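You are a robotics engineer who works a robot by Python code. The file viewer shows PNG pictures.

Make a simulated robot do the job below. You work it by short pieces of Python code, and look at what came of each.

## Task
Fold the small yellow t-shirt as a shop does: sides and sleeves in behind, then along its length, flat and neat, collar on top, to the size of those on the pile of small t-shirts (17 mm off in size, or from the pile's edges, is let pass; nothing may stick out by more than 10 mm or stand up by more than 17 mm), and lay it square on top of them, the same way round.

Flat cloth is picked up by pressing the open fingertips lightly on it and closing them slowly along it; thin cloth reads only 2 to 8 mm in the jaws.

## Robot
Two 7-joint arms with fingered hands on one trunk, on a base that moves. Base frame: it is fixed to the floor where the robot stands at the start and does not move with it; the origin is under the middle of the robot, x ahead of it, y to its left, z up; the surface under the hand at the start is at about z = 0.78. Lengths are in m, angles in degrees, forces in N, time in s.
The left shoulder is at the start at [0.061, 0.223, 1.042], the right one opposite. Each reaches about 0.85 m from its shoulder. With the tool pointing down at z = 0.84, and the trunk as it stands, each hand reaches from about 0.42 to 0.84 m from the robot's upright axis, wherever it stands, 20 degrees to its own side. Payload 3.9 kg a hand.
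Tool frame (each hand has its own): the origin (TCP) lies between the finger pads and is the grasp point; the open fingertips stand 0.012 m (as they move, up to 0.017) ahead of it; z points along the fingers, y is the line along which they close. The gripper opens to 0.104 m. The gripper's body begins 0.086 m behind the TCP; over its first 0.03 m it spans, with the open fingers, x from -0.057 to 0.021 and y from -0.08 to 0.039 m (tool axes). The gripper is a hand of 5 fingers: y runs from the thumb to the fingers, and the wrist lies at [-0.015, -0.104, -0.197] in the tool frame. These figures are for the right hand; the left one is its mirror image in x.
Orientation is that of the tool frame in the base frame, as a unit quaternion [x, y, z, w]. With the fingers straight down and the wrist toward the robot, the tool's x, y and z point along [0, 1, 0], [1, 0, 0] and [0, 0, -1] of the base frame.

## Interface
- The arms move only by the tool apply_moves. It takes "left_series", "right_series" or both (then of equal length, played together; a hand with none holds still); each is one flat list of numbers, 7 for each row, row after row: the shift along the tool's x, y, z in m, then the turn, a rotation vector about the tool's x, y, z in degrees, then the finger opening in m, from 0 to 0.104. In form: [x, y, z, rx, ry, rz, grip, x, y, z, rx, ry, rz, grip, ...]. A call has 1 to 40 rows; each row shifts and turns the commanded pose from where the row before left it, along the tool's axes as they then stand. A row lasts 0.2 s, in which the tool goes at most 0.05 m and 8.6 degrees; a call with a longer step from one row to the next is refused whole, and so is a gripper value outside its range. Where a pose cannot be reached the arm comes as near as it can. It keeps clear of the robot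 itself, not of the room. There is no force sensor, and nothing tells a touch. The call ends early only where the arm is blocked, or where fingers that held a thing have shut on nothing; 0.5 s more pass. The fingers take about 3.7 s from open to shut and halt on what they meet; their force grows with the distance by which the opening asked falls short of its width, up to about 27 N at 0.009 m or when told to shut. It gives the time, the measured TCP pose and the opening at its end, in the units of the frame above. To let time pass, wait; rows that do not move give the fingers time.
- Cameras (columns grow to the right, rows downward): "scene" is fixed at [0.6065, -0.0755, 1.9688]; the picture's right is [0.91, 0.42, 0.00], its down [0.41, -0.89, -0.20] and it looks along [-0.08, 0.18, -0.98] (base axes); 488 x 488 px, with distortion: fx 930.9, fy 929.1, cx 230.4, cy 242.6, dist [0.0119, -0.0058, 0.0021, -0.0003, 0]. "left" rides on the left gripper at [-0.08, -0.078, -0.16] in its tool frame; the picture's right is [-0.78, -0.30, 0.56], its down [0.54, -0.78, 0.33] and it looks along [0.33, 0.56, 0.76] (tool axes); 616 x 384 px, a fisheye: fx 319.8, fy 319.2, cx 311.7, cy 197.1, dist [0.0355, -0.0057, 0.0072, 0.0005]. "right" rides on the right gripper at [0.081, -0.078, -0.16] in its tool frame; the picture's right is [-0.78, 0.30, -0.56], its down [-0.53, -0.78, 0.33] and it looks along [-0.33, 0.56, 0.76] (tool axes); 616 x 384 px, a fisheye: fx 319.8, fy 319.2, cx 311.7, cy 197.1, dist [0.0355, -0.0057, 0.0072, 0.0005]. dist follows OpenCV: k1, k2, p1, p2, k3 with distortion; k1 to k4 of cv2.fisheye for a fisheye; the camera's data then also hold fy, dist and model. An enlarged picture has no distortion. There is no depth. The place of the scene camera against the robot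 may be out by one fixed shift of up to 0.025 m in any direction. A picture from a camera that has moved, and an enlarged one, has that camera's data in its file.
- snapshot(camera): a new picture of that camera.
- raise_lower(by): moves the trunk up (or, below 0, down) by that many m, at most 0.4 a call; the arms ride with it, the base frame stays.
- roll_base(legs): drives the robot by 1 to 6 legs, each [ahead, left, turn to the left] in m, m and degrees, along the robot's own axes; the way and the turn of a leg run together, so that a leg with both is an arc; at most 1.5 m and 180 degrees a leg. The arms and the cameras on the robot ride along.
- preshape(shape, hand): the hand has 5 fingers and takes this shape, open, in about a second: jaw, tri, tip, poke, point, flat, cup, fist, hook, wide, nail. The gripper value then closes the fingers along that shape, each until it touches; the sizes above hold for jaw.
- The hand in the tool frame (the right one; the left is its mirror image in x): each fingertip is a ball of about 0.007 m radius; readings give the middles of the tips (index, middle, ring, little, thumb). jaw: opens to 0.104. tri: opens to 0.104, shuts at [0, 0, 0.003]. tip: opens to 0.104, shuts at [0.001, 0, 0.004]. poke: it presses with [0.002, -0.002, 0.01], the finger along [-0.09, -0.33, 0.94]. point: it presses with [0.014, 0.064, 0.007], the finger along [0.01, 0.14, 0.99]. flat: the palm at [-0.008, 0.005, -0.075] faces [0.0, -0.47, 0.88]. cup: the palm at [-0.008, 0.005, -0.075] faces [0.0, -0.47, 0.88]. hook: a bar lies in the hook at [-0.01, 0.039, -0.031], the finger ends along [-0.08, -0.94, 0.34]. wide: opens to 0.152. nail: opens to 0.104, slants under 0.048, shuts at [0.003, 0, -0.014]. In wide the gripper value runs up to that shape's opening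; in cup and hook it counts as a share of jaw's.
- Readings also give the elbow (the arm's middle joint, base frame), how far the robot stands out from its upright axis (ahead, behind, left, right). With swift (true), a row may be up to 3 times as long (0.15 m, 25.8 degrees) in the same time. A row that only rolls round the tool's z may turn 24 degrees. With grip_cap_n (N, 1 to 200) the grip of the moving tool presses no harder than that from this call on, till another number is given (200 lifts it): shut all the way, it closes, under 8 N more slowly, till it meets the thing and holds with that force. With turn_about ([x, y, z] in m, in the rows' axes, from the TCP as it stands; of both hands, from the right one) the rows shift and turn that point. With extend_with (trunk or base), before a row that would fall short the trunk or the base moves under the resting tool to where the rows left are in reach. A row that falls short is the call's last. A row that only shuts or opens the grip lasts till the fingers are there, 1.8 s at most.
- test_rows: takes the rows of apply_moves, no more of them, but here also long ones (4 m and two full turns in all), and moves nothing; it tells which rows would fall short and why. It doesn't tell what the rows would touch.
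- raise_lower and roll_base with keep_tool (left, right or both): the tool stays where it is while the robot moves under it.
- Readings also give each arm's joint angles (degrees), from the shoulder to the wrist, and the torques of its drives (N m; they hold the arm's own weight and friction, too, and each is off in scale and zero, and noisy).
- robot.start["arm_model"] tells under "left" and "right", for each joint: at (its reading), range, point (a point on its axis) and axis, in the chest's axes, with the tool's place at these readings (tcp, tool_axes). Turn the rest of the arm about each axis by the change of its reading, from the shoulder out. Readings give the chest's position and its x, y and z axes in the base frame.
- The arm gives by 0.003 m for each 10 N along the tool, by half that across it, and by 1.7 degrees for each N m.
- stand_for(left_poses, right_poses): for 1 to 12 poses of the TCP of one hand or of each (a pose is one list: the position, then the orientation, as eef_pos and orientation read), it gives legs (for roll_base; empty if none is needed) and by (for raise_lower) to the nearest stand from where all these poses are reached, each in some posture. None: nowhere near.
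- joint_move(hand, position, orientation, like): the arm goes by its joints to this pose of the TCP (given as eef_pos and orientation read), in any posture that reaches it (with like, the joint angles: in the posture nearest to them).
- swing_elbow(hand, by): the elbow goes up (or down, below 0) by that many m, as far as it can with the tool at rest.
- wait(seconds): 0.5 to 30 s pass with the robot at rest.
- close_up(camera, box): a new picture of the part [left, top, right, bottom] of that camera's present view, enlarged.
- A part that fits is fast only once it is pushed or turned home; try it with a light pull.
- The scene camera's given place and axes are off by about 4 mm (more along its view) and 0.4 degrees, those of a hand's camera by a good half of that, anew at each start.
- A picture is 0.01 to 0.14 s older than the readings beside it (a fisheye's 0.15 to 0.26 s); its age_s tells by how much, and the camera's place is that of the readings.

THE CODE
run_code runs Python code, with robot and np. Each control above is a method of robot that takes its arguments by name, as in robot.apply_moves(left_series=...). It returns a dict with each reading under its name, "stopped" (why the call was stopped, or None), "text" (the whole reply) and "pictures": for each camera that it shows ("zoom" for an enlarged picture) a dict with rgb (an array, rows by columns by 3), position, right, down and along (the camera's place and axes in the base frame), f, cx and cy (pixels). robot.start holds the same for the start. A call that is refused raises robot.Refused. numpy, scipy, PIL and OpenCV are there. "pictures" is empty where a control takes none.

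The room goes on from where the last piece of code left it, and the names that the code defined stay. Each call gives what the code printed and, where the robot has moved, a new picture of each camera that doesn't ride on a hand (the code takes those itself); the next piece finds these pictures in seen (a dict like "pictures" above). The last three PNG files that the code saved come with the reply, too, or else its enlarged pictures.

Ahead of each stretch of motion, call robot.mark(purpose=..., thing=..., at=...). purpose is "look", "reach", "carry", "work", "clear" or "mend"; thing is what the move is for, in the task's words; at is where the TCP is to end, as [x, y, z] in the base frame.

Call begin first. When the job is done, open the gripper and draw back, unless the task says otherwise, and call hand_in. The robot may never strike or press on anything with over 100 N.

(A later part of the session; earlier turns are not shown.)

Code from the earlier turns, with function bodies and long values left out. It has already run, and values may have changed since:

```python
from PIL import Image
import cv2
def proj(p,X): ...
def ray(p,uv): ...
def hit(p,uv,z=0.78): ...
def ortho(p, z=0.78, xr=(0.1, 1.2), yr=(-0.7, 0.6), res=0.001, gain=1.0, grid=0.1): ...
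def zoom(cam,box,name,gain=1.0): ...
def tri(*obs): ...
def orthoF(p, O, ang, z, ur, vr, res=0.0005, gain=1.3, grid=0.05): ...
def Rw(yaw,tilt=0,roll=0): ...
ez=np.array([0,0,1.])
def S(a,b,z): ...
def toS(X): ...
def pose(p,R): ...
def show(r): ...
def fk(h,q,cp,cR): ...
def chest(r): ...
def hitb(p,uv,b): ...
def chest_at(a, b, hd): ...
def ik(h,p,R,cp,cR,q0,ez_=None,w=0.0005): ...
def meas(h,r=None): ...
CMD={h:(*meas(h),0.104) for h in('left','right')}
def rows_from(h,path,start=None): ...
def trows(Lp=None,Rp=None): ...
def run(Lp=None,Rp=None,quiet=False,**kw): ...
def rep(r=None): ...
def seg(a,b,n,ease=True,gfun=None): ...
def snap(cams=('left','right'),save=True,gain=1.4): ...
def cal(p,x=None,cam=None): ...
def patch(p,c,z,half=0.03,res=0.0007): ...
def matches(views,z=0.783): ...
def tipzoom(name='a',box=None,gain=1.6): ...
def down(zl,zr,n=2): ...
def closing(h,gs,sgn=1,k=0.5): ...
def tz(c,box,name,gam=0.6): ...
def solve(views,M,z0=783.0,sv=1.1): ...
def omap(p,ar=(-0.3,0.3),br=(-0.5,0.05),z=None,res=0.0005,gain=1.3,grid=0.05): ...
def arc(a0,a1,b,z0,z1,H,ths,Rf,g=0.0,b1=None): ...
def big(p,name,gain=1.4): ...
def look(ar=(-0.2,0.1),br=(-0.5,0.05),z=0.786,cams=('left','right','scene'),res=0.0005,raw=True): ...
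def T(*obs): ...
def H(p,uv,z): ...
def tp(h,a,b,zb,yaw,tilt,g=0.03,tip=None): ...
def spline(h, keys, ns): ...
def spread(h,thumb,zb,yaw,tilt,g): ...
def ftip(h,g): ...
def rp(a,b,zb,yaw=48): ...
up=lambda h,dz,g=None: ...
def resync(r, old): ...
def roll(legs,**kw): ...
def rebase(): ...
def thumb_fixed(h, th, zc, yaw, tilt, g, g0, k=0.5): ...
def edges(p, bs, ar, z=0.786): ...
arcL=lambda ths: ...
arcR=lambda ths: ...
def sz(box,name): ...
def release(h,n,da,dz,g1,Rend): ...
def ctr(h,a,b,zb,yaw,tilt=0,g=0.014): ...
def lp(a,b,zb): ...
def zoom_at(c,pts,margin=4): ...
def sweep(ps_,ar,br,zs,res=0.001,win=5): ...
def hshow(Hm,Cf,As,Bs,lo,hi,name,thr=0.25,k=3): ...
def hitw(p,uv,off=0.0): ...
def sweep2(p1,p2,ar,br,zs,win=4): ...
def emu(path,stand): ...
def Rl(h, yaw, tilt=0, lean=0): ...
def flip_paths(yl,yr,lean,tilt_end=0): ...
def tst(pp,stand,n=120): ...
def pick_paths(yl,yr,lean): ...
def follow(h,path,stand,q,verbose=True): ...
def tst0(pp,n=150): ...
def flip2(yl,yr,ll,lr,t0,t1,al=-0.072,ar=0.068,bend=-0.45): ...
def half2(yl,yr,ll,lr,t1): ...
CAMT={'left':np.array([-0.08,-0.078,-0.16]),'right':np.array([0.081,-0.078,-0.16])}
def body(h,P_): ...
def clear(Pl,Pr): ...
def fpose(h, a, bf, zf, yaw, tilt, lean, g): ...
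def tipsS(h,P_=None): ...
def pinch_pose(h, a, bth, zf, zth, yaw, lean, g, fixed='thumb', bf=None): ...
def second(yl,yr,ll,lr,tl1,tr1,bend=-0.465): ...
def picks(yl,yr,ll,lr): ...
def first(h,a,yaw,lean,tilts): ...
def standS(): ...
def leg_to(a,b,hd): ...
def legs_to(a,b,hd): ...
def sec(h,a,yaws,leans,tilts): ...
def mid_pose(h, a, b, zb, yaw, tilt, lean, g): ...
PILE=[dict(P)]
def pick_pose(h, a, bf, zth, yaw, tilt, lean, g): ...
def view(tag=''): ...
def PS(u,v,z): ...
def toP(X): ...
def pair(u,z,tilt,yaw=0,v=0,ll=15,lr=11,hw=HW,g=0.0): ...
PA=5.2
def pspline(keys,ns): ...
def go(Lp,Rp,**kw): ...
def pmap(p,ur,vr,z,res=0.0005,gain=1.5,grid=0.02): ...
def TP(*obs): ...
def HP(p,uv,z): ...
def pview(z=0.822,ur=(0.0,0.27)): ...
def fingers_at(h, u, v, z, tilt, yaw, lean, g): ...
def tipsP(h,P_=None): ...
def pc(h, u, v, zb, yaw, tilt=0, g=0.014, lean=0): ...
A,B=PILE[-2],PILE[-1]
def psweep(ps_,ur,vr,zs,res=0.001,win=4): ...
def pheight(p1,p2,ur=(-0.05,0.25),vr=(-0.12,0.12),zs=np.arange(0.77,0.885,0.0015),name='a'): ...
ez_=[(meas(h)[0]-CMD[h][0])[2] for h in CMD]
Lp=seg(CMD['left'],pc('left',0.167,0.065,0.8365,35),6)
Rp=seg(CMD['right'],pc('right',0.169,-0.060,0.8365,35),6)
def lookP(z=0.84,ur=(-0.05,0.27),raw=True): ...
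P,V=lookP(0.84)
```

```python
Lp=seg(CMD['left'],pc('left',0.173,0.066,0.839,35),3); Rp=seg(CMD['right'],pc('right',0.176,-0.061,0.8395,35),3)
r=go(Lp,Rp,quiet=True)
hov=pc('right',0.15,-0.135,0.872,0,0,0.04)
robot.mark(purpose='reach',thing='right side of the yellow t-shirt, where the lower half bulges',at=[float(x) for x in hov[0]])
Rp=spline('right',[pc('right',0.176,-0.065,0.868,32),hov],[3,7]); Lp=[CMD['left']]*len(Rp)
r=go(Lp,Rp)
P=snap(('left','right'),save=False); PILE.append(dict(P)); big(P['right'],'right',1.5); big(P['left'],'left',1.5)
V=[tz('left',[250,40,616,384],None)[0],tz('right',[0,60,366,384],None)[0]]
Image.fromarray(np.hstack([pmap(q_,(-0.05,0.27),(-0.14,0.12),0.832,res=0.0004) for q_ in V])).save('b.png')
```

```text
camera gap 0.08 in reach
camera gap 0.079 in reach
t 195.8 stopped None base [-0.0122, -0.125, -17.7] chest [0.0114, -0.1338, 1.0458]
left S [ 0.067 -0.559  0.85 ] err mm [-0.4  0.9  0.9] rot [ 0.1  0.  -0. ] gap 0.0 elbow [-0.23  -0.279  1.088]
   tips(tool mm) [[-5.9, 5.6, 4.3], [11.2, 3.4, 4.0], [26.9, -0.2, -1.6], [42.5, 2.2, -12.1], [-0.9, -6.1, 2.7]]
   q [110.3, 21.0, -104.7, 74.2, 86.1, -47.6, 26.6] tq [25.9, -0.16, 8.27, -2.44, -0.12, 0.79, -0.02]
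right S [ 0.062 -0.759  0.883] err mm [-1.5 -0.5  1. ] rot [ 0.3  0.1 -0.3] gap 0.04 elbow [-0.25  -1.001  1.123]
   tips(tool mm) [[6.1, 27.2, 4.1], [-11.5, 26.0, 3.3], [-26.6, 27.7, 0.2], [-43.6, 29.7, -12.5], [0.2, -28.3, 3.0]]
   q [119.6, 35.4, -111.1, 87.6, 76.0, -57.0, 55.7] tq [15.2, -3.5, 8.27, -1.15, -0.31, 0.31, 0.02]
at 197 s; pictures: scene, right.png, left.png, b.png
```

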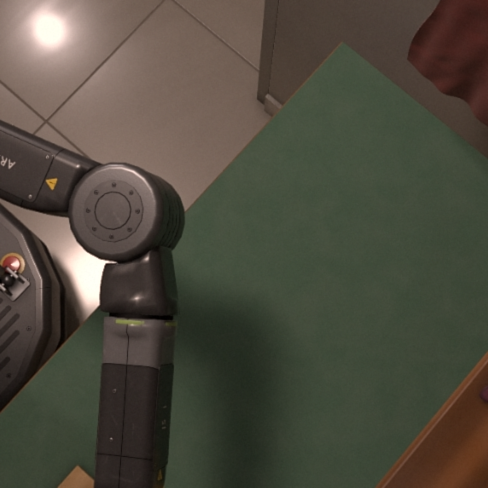

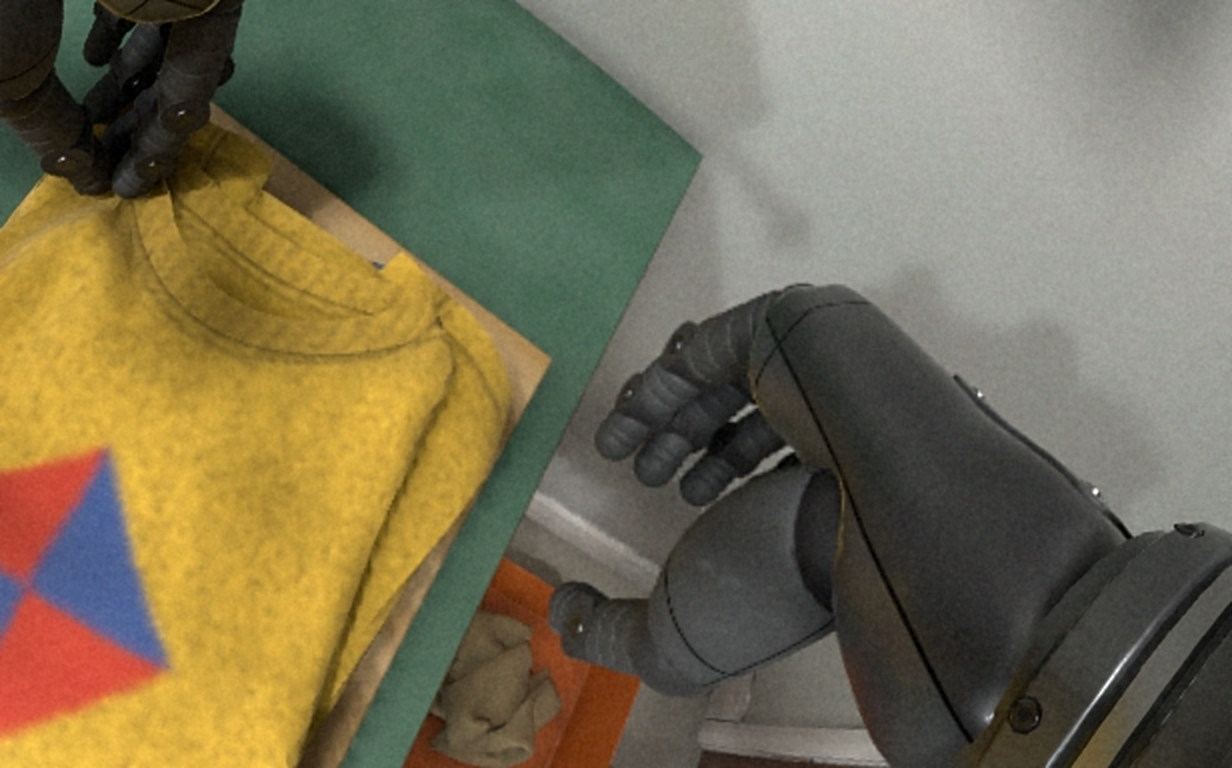

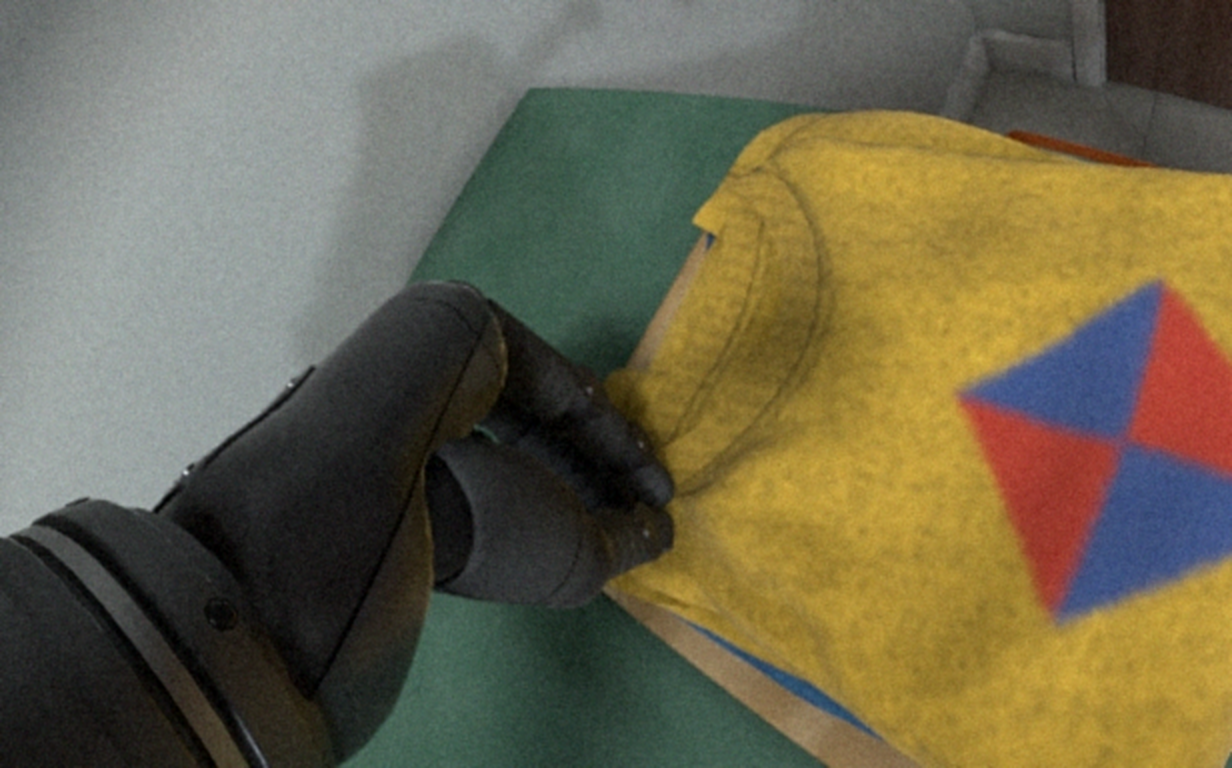

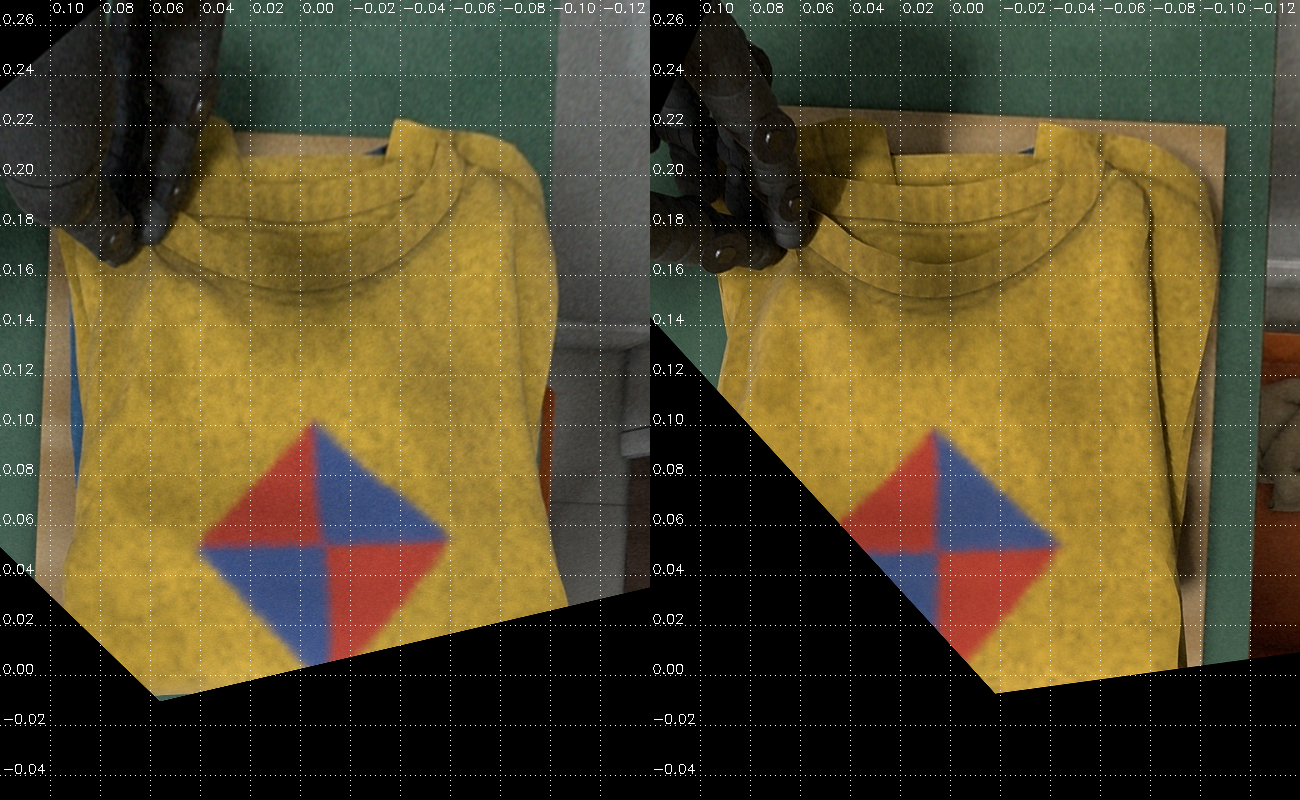

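```python
k1=pc('right',0.152,-0.128,0.8215,-4,0,0.035); k2=pc('right',0.152,-0.094,0.8225,-4,0,0.035)
print(tipsP('right',k1),tipsP('right',k2))
Rp=seg(CMD['right'],k1,5); Lp=seg(CMD['left'],pc('left',0.173,0.066,0.8375,35),5)
r=go(Lp,Rp,quiet=True)
robot.mark(purpose='work',thing='yellow t-shirt: tuck the bulge on the right side in',at=[float(x) for x in k2[0]])
Rp=seg(CMD['right'],k2,8); Lp=[CMD['left']]*8
r=go(Lp,Rp)
def look2(z=0.832):
    P=snap(('left','right'),save=False); PILE.append(dict(P)); big(P['right'],'right',1.5); big(P['left'],'left',1.5)
    V=[tz('left',[250,40,616,384],None)[0],tz('right',[0,60,366,384],None)[0]]
    Image.fromarray(np.hstack([pmap(q_,(-0.05,0.27),(-0.13,0.12),z,res=0.0004) for q_ in V])).save('b.png'); return P,V
P,V=look2()
```

```text
[[ 0.177 -0.122  0.822]
 [ 0.176 -0.139  0.822]
 [ 0.176 -0.155  0.825]
 [ 0.176 -0.171  0.838]
 [ 0.127 -0.124  0.823]] [[ 0.177 -0.088  0.823]
 [ 0.176 -0.105  0.823]
 [ 0.176 -0.121  0.826]
 [ 0.176 -0.137  0.839]
 [ 0.127 -0.09   0.824]]
camera gap 0.087 in reach
camera gap 0.055 in reach
t 200.2 stopped None base [-0.0122, -0.125, -17.7] chest [0.011, -0.1337, 1.0471]
left S [ 0.067 -0.559  0.848] err mm [-0.4  0.8  1. ] rot [ 0.1  0.  -0. ] gap 0.0 elbow [-0.23  -0.28   1.088]
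   tips(tool mm) [[-5.9, 5.6, 4.3], [11.2, 3.4, 4.0], [26.9, -0.2, -1.6], [42.5, 2.2, -12.1], [-0.7, -7.0, 3.8]]
   q [110.0, 20.9, -104.8, 74.0, 86.0, -47.4, 26.6] tq [25.46, -1.29, 8.22, -1.48, -0.07, 0.99, 0.09]
right S [ 0.06  -0.72   0.833] err mm [-1.8 -1.8  0.3] rot [ 0.2 -0.1 -0. ] gap 0.0347 elbow [-0.228 -0.967  1.105]
   tips(tool mm) [[5.2, 25.2, 4.2], [-11.7, 24.5, 3.5], [-27.0, 25.3, 0.3], [-43.3, 28.2, -12.2], [-0.6, -25.2, 3.3]]
   q [114.5, 28.9, -112.8, 87.0, 68.0, -57.3, 69.4] tq [15.4, -3.74, 8.51, 0.32, -0.13, 0.79, 0.14]
at 200 s; pictures: scene, right.png, left.png, b.png
```

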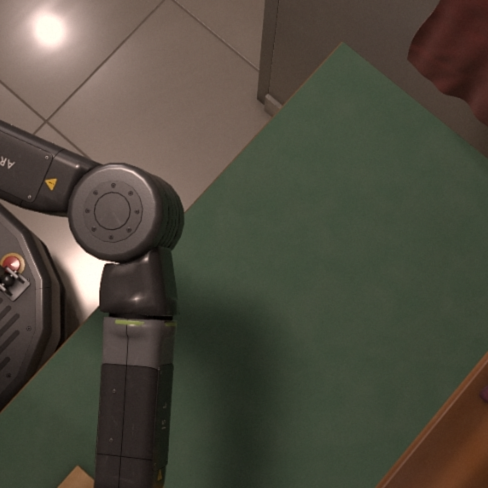

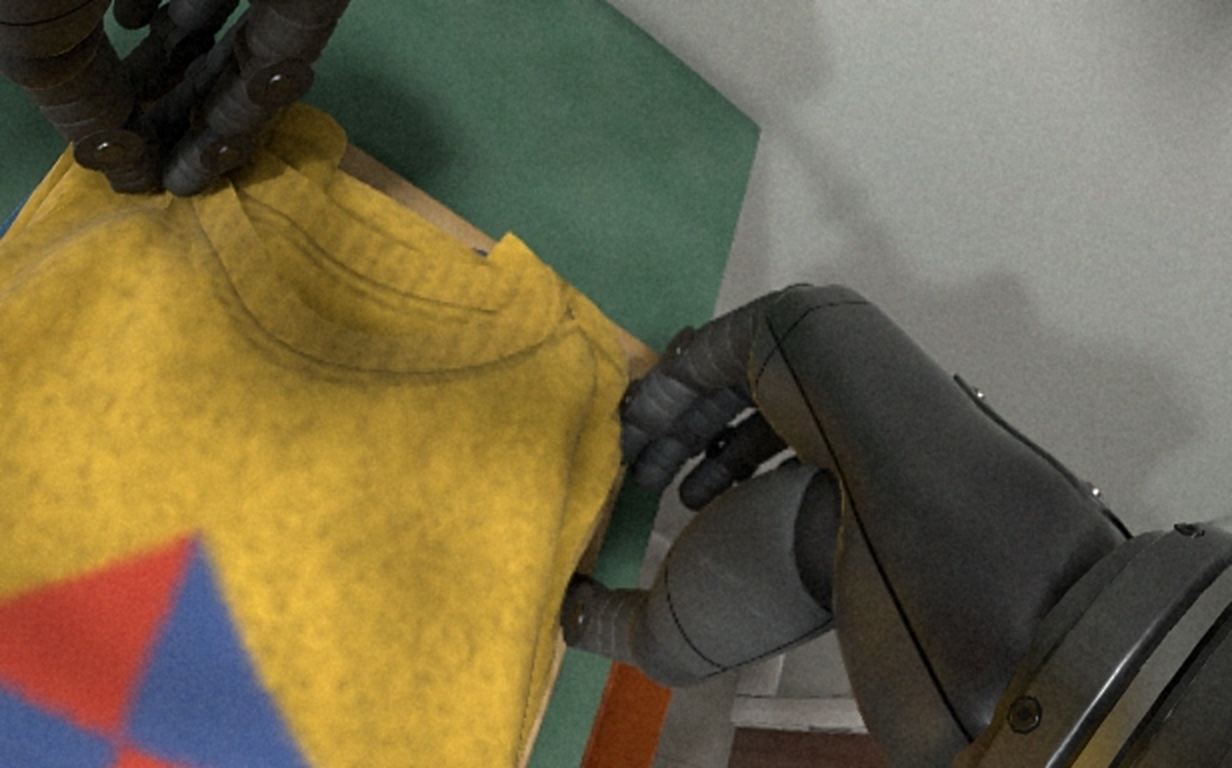

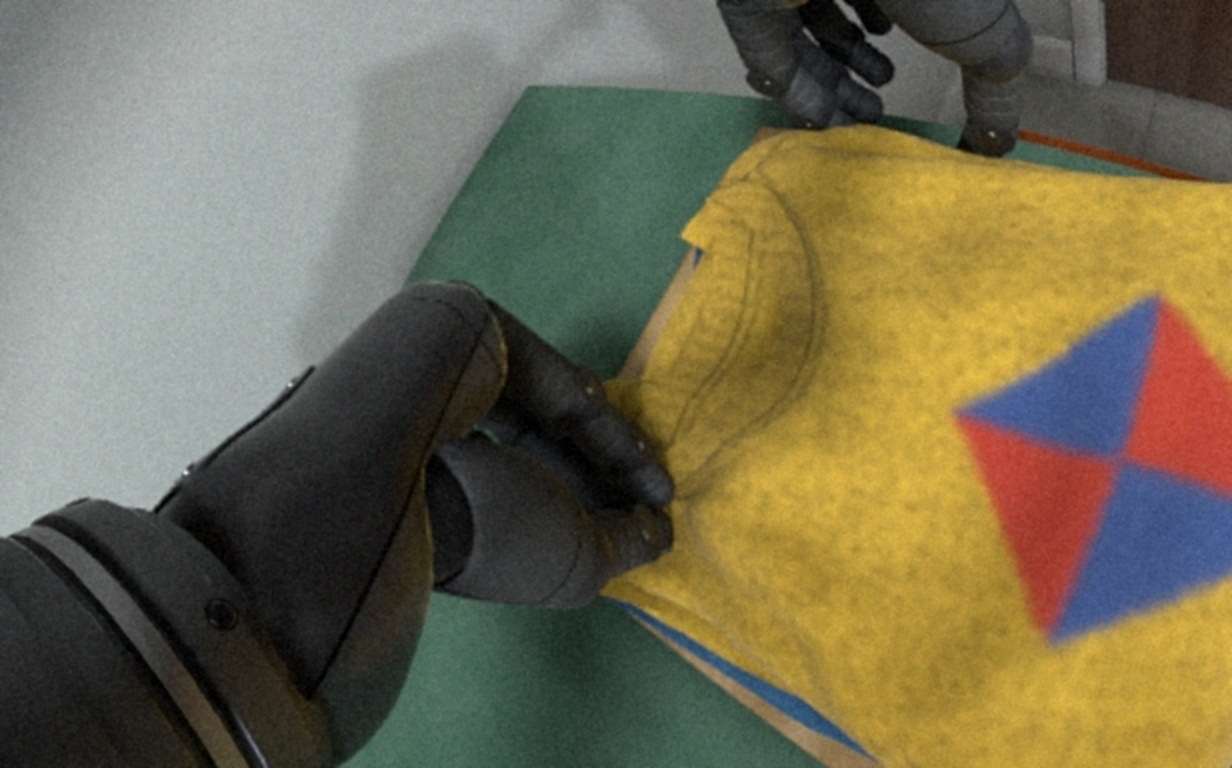

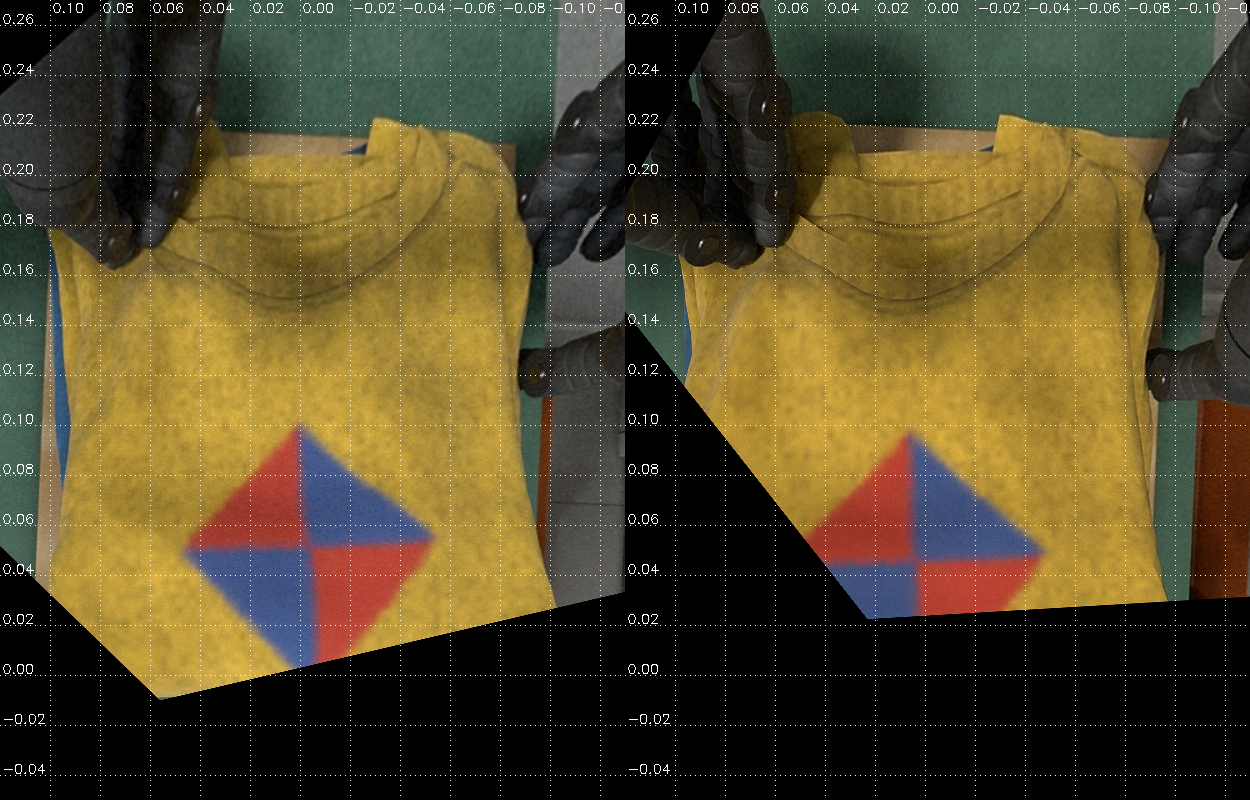

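```python
print(tipsP('right'),tipsP('left'))
zr,ir=tz('right',[235,160,365,345],'right',gam=0.6)
zl,il=tz('left',[290,270,480,384],'left',gam=0.7)
Bq=PILE[-2]
Image.fromarray(np.hstack([pmap(q_,(0.0,0.24),(0.04,0.135),0.82,res=0.0003,gain=1.8,grid=0.01) for q_ in (Bq['left'],P['left'],zl)]+[pmap(q_,(0.0,0.24),(-0.13,-0.035),0.82,res=0.0003,gain=1.8,grid=0.01)[:800] for q_ in (zr,)])).save('b.png')
```

```text
[[ 0.176 -0.09   0.821]
 [ 0.174 -0.107  0.822]
 [ 0.173 -0.122  0.825]
 [ 0.175 -0.139  0.838]
 [ 0.125 -0.092  0.822]] [[0.173 0.057 0.837]
 [0.181 0.072 0.837]
 [0.187 0.087 0.843]
 [0.198 0.099 0.853]
 [0.165 0.069 0.838]]
at 200 s; pictures: right.png, left.png, b.png
```

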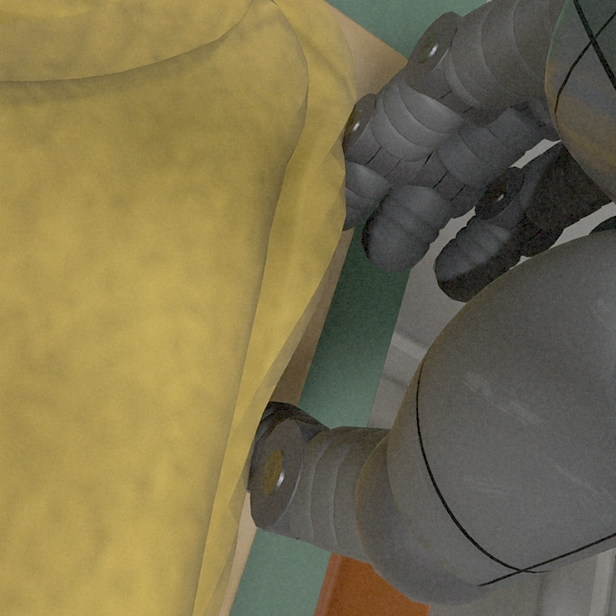

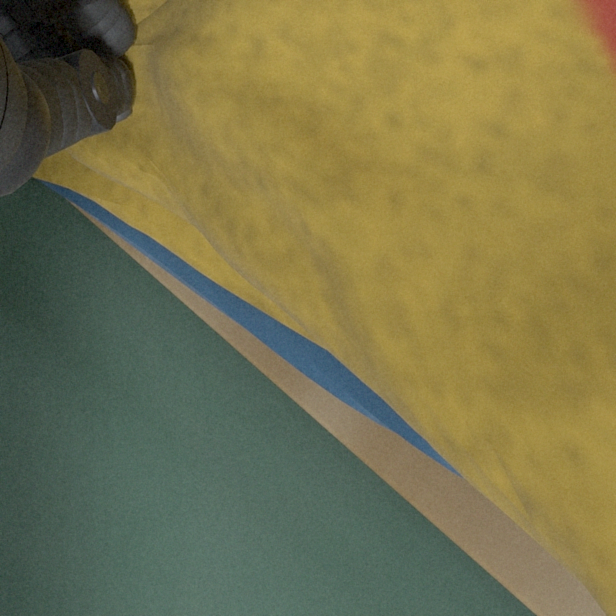

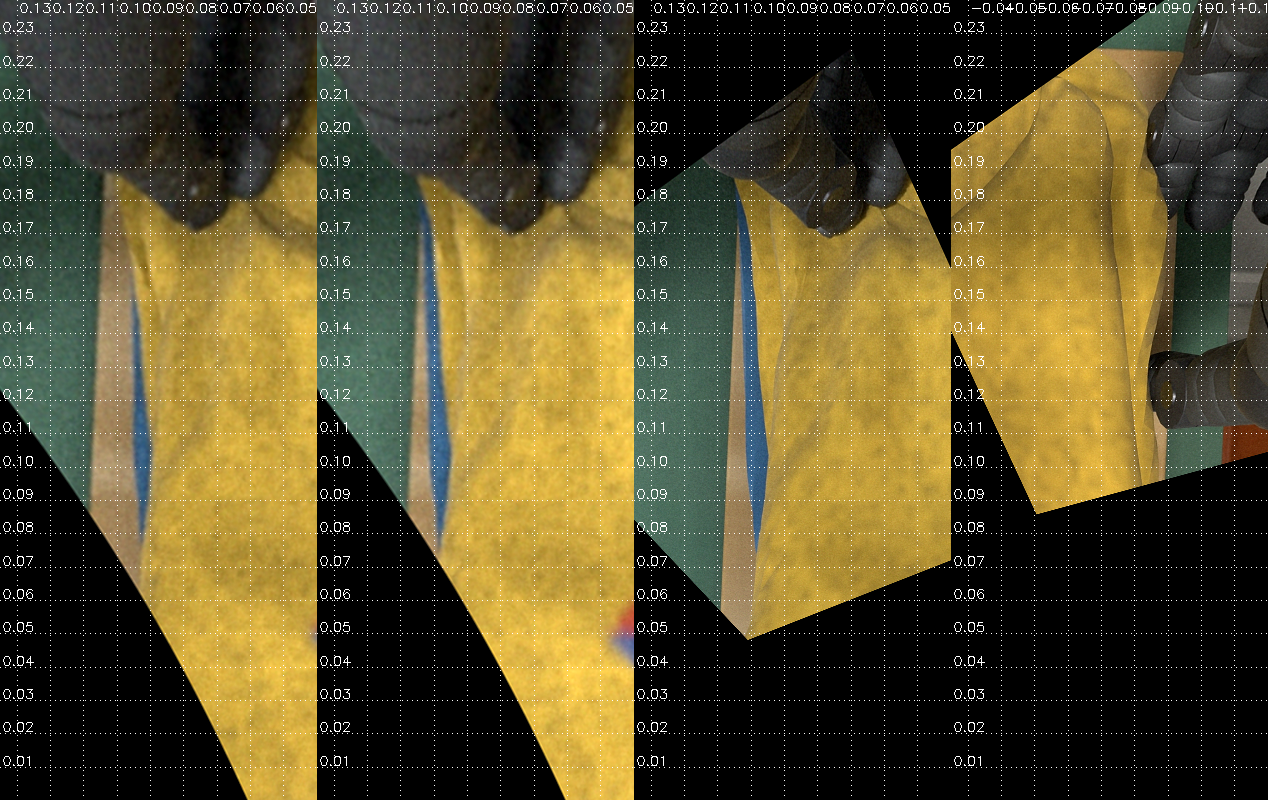

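```python
def idx(h,u,v,zb,yaw,tilt,lean,g):
    s=1 if h=='right' else -1; R=Rl(h,PA+s*yaw,tilt,lean)
    return (PS(u,v,zb+0.007-0.0012)-R@np.array([0.0058*s,g/2+0.007,0.004]),R,g)
Lw=pc('left',0.165,0.115,0.885,30,0,0.03)
for yaw,tilt,lean in((70,-20,-20),(60,-20,-20),(80,-20,-25),(50,-22,-22)):
    ks=[idx('right',0.212,-0.036,0.86,yaw,tilt,lean,0.03),idx('right',0.212,-0.036,0.826,yaw,tilt,lean,0.03),idx('right',0.21,-0.004,0.826,yaw,tilt,lean,0.03)]
    print(yaw,tilt,lean,[clear(Lw,k) for k in ks[::2]],tst0({'left':[Lw]*4,'right':[pc('right',0.16,-0.125,0.87,20,0,0.03)]+ks}))
    print(tipsP('right',ks[1])[[0,1,4]].tolist(), toP(ks[1][0]+ks[1][1]@CAMT['right']))
```

```text
70 -20 -20 [(np.float64(0.067), (6, 6), np.float64(0.129)), (np.float64(0.047), (6, 6), np.float64(0.115))] ['every row is in reach']
[[0.2121, -0.0362, 0.8261], [0.2275, -0.0396, 0.8314], [0.2027, -0.0761, 0.8442]] [ 0.076 -0.04   0.987]
60 -20 -20 [(np.float64(0.059), (0, 0), np.float64(0.107)), (np.float64(0.047), (6, 5), np.float64(0.097))] ['every row is in reach']
[[0.2121, -0.0363, 0.8261], [0.2266, -0.0422, 0.8314], [0.1959, -0.0739, 0.8442]] [ 0.077 -0.016  0.987]
80 -20 -25 [(np.float64(0.064), (6, 6), np.float64(0.155)), (np.float64(0.044), (6, 6), np.float64(0.141))] ['every row is in reach']
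[[0.2122, -0.0362, 0.8261], [0.2274, -0.0363, 0.8327], [0.2096, -0.0769, 0.8446]] [ 0.067 -0.065  0.976]
50 -22 -22 [(np.float64(0.035), (0, 0), np.float64(0.083)), (np.float64(0.036), (0, 0), np.float64(0.084))] ['every row is in reach']
[[0.2121, -0.0363, 0.8261], [0.2254, -0.0442, 0.8318], [0.1899, -0.0699, 0.8458]] [0.082 0.013 0.984]
at 200 s; pictures: scene
```

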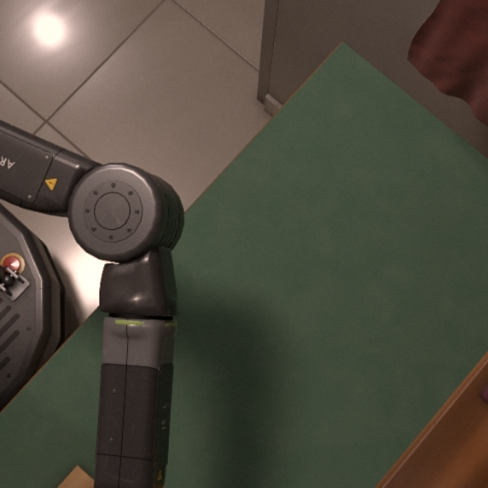

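```python
FA=(80,-23,-20,0.034)
hov=idx('right',0.212,-0.036,0.858,*FA)
Rp=spline('right',[pc('right',0.158,-0.112,0.848,8,-3,0.034),pc('right',0.19,-0.095,0.882,45,-13,0.034,-10),hov],[3,6,6])
Lp=spline('left',[pc('left',0.173,0.068,0.846,35,0,0.02),Lw],[3,5]); Lp+=[Lp[-1]]*7
print(min(clear(a_,b_)[0] for a_,b_ in zip(Lp,Rp)))
robot.mark(purpose='reach',thing='end of the right flap of the yellow t-shirt',at=[float(x) for x in hov[0]])
r=go(Lp,Rp)
P=snap(('left','right'),save=False); PILE.append(dict(P)); big(P['right'],'right',1.5); big(P['left'],'left',1.5)
V=[tz('left',[250,40,616,384],None)[0],tz('right',[0,60,366,384],None)[0]]
Image.fromarray(np.hstack([pmap(q_,(-0.05,0.27),(-0.13,0.12),0.832,res=0.0004) for q_ in V])).save('b.png')
```

```text
0.018
camera gap 0.066 in reach
t 204.4 stopped None base [-0.0122, -0.125, -17.7] chest [0.0117, -0.1327, 1.0473]
left S [ 0.055 -0.511  0.895] err mm [-0.3  1.  -0.1] rot [ 0.  -0.1 -0.1] gap 0.0283 elbow [-0.252 -0.242  1.116]
   tips(tool mm) [[-5.3, 21.6, 3.8], [10.8, 21.8, 4.8], [27.9, 23.4, -0.5], [43.4, 25.3, -11.6], [0.3, -23.5, 3.1]]
   q [116.0, 28.2, -105.0, 80.8, 86.9, -51.7, 30.6] tq [25.42, -0.92, 8.83, -2.84, -0.29, 0.83, 0.08]
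right S [ 0.116 -0.676  0.879] err mm [-2.4  0.2  0.6] rot [-0.1 -0.1 -0.1] gap 0.0333 elbow [-0.197 -0.859  1.085]
   tips(tool mm) [[6.6, 24.3, 3.5], [-11.7, 24.5, 3.5], [-27.7, 23.8, 0.7], [-42.4, 27.2, -11.7], [-0.2, -25.4, 3.2]]
   q [108.6, 9.5, -97.2, 44.5, 100.8, -69.4, -59.2] tq [18.0, -1.25, 6.07, -0.05, 0.07, 0.49, 0.1]
at 204 s; pictures: scene, right.png, left.png, b.png
```

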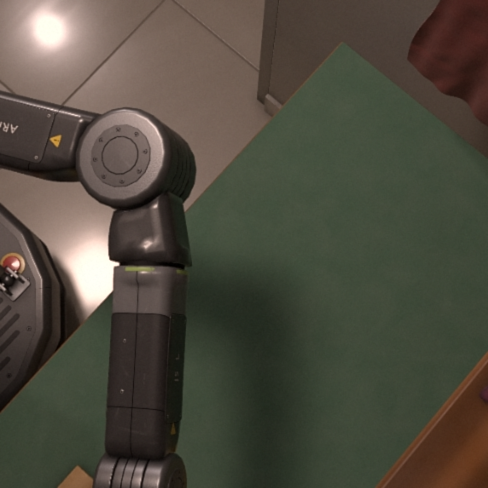

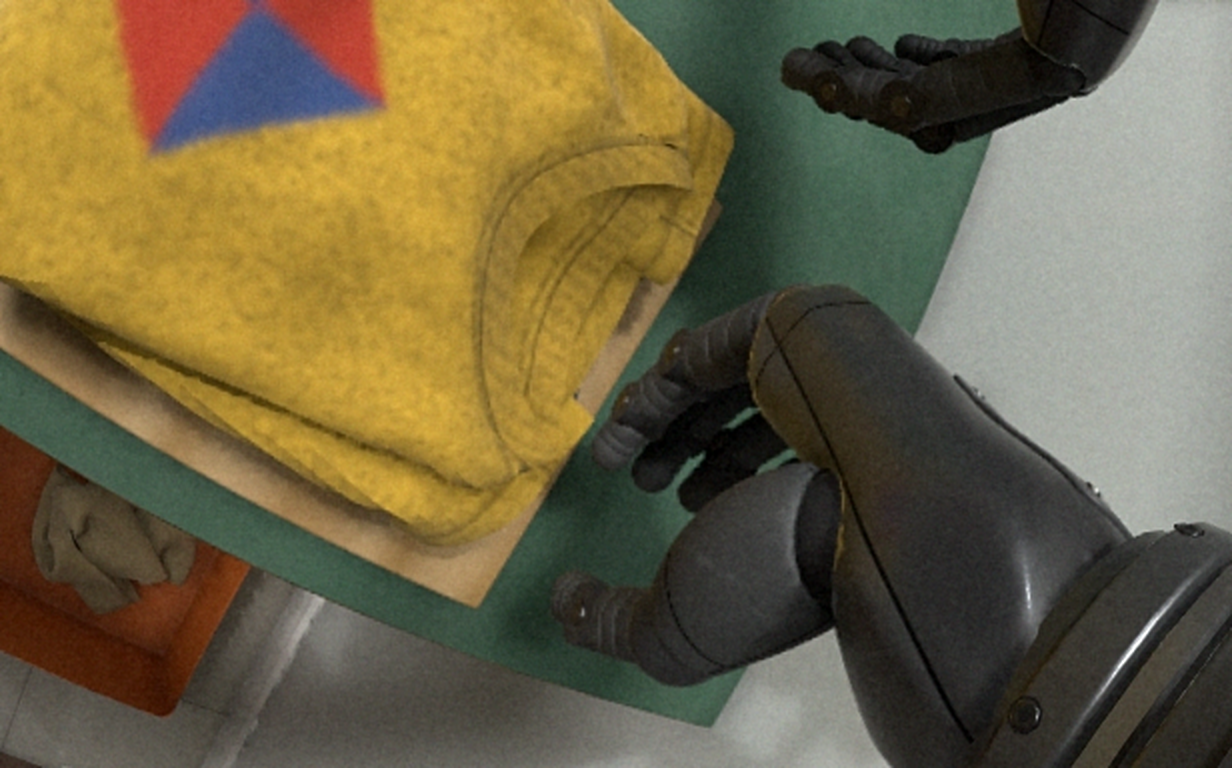

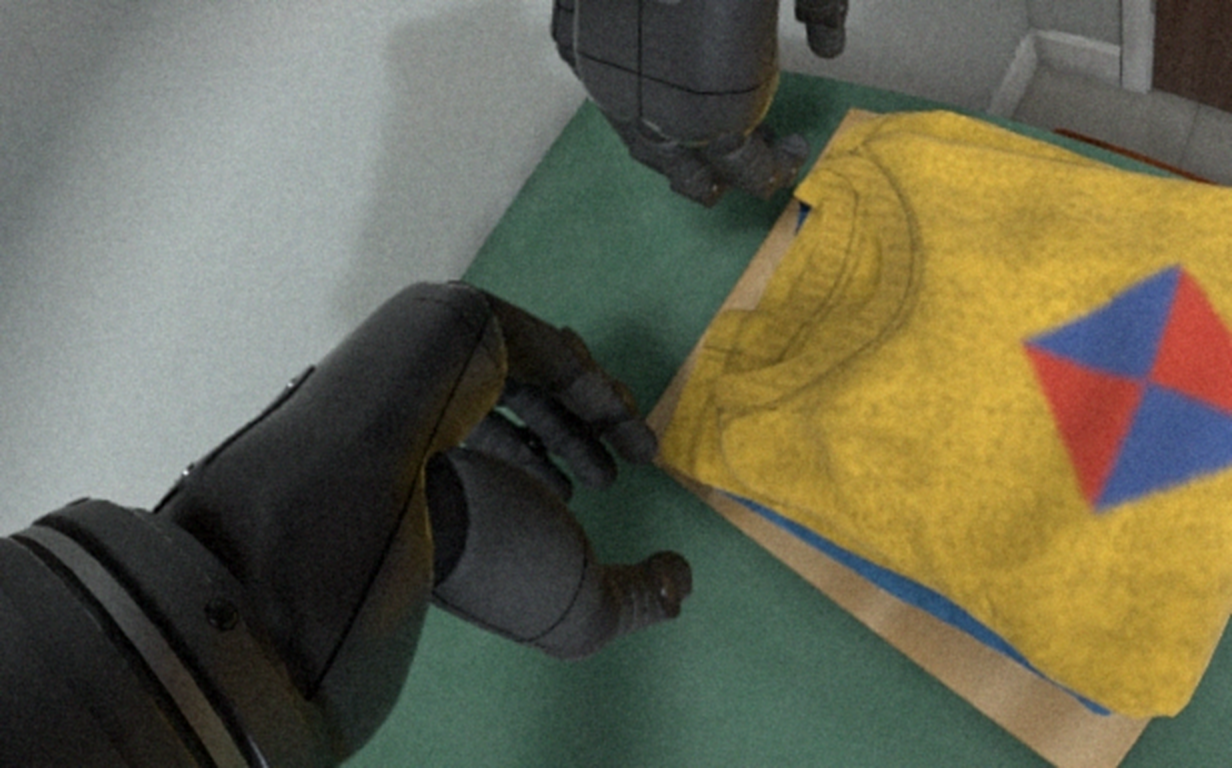

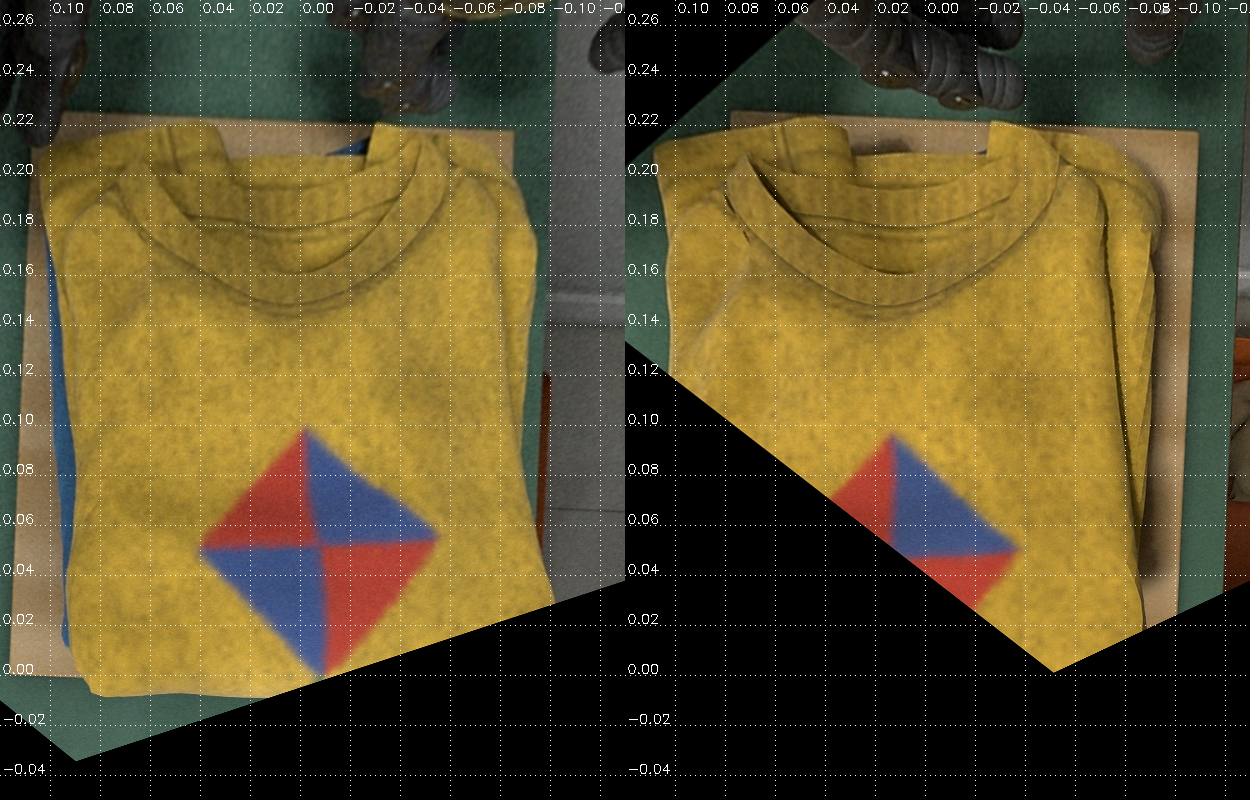

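```python
zl=tz('left',[320,40,560,280],None)[0]; zr=tz('right',[120,30,380,290],None)[0]
o=pheight(zl,zr,ur=(0.04,0.24),vr=(-0.11,0.12),zs=np.arange(0.785,0.875,0.001))
zl2,il=tz('left',[385,45,485,145],'left',gam=0.7); zr2,ir=tz('right',[195,175,315,295],'right',gam=0.7)
print('flap tip',TP((P['left'],(793/2,193/2)),(P['right'],(594/2,416/2))),'kite top',TP((P['left'],(1023/2,342/2)),(P['right'],(386/2,105/2))),'kite R',TP((P['left'],(1180/2,264/2)),(P['right'],(149/2,154/2))))
print('board FR',TP((P['left'],(849/2,109/2)),(P['right'],(479/2,608/2))),'hem L',TP((P['left'],(657/2,455/2)),(P['right'],(735/2,131/2))))
print(tipsP('right')[[0,1,4]])
```

```text
shift (np.float32(0.2303757), np.float64(-0.001))
flap tip (array([ 0.215, -0.027,  0.84 ]), [0.0002, 0.0002]) kite top (array([0.094, 0.006, 0.854]), [0.0, 0.0]) kite R (array([ 0.054, -0.04 ,  0.858]), [0.0005, 0.0005])
board FR (array([ 0.256, -0.123,  0.78 ]), [0.0005, 0.0005]) hem L (array([0.206, 0.104, 0.838]), [0.0001, 0.0001])
[[ 0.209 -0.035  0.858]
 [ 0.226 -0.035  0.863]
 [ 0.207 -0.08   0.879]]
at 204 s; pictures: a.png, left.png, right.png
```

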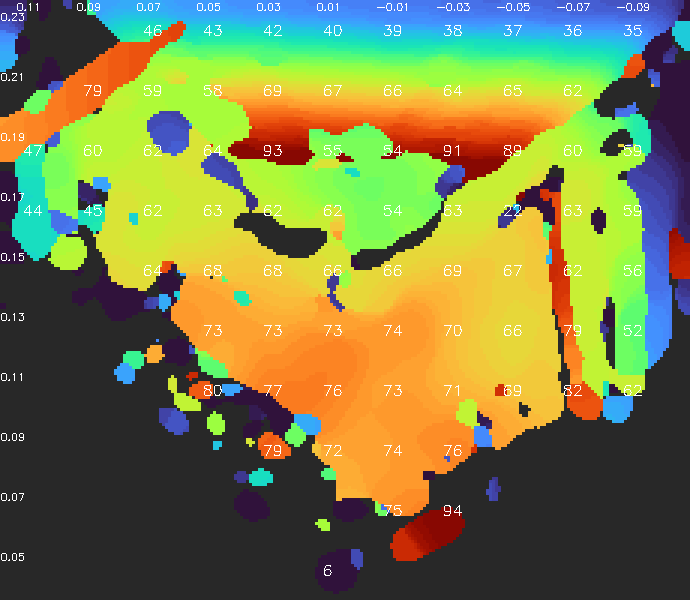

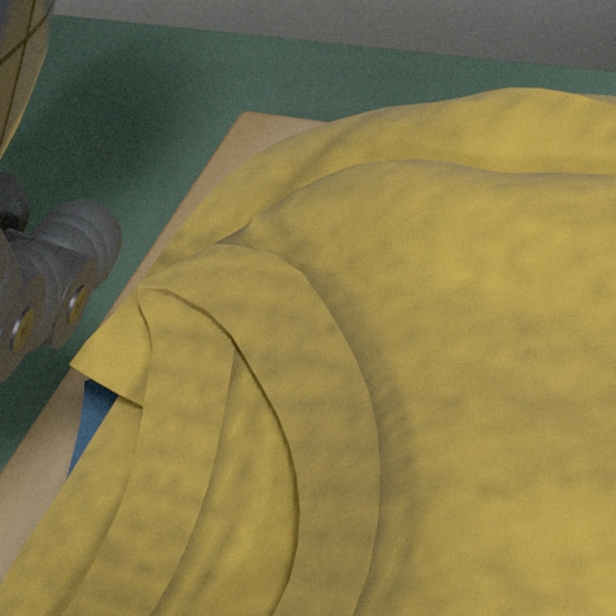

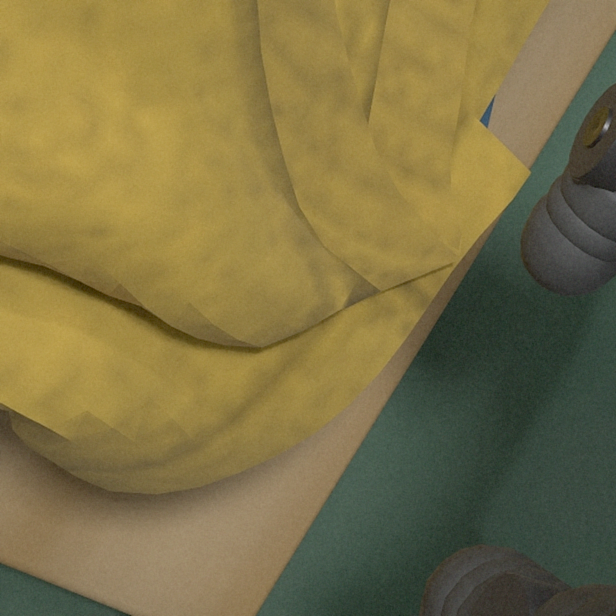

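```python
WA=(74,16,-3,0.024)
P0=idx('right',0.158,-0.108,0.8285,*WA)
path=[idx('right',0.158,v,zb,*WA) for v,zb in((-0.102,0.8285),(-0.096,0.829),(-0.091,0.8305),(-0.086,0.832),(-0.081,0.8335),(-0.076,0.834),(-0.071,0.834))]
Rp=spline('right',[idx('right',0.175,-0.098,0.868,76,2,-9,0.024),P0],[5,5]); Lp=[CMD['left']]*len(Rp)
print(tipsP('right',P0),[tipsP('right',q_)[[0,4],2].tolist() for q_ in Rp]); print(tst0({'left':[CMD['left']]*(len(Rp)+len(path)),'right':Rp+path}))
robot.mark(purpose='reach',thing='right side of the yellow t-shirt, where the lower half bulges',at=[float(x) for x in P0[0]])
r=go(Lp,Rp)
P=snap(('left','right'),save=False); PILE.append(dict(P)); big(P['right'],'right',1.5)
zr,ir=tz('right',[130,60,380,330],'a',gam=0.7); print(tipsP('right'))
```

```text
[[ 0.158 -0.108  0.829]
 [ 0.174 -0.113  0.829]
 [ 0.189 -0.117  0.834]
 [ 0.203 -0.123  0.847]
 [ 0.153 -0.146  0.819]] [[0.8616, 0.8761], [0.8632, 0.8743], [0.8648, 0.8725], [0.8664, 0.8706], [0.868, 0.8687], [0.8664, 0.8651], [0.8606, 0.8574], [0.8517, 0.8464], [0.8406, 0.8334], [0.8285, 0.8193]]
['every row is in reach']
camera gap 0.171 in reach
t 207.5 stopped None base [-0.0122, -0.125, -17.7] chest [0.0114, -0.1336, 1.0468]
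left S [ 0.055 -0.512  0.895] err mm [-0.3  0.2 -0.1] rot [ 0.2 -0.1 -0.1] gap 0.0283 elbow [-0.252 -0.242  1.116]
   tips(tool mm) [[-5.3, 21.6, 3.8], [10.8, 21.8, 4.8], [27.9, 23.4, -0.5], [43.4, 25.3, -11.6], [0.3, -23.5, 3.1]]
   q [116.0, 28.2, -105.0, 80.8, 86.9, -51.8, 30.6] tq [25.73, -0.32, 8.86, -2.62, -0.26, 0.83, 0.04]
right S [ 0.07  -0.754  0.833] err mm [-1.5 -0.3 -0.1] rot [ 0.   0.3 -0.2] gap 0.023 elbow [-0.243 -1.006  0.999]
   tips(tool mm) [[6.6, 19.3, 3.8], [-10.6, 19.3, 4.1], [-27.2, 19.7, -0.3], [-42.1, 22.9, -12.4], [0.7, -19.8, 2.9]]
   q [91.0, 36.5, -79.3, 58.1, 127.9, -62.0, -69.6] tq [16.86, -0.8, 7.56, 1.73, 0.83, 0.25, 0.07]
[[ 0.156 -0.108  0.828]
 [ 0.172 -0.113  0.828]
 [ 0.188 -0.118  0.833]
 [ 0.201 -0.122  0.846]
 [ 0.151 -0.146  0.818]]
at 207 s; pictures: scene, right.png, a.png
```

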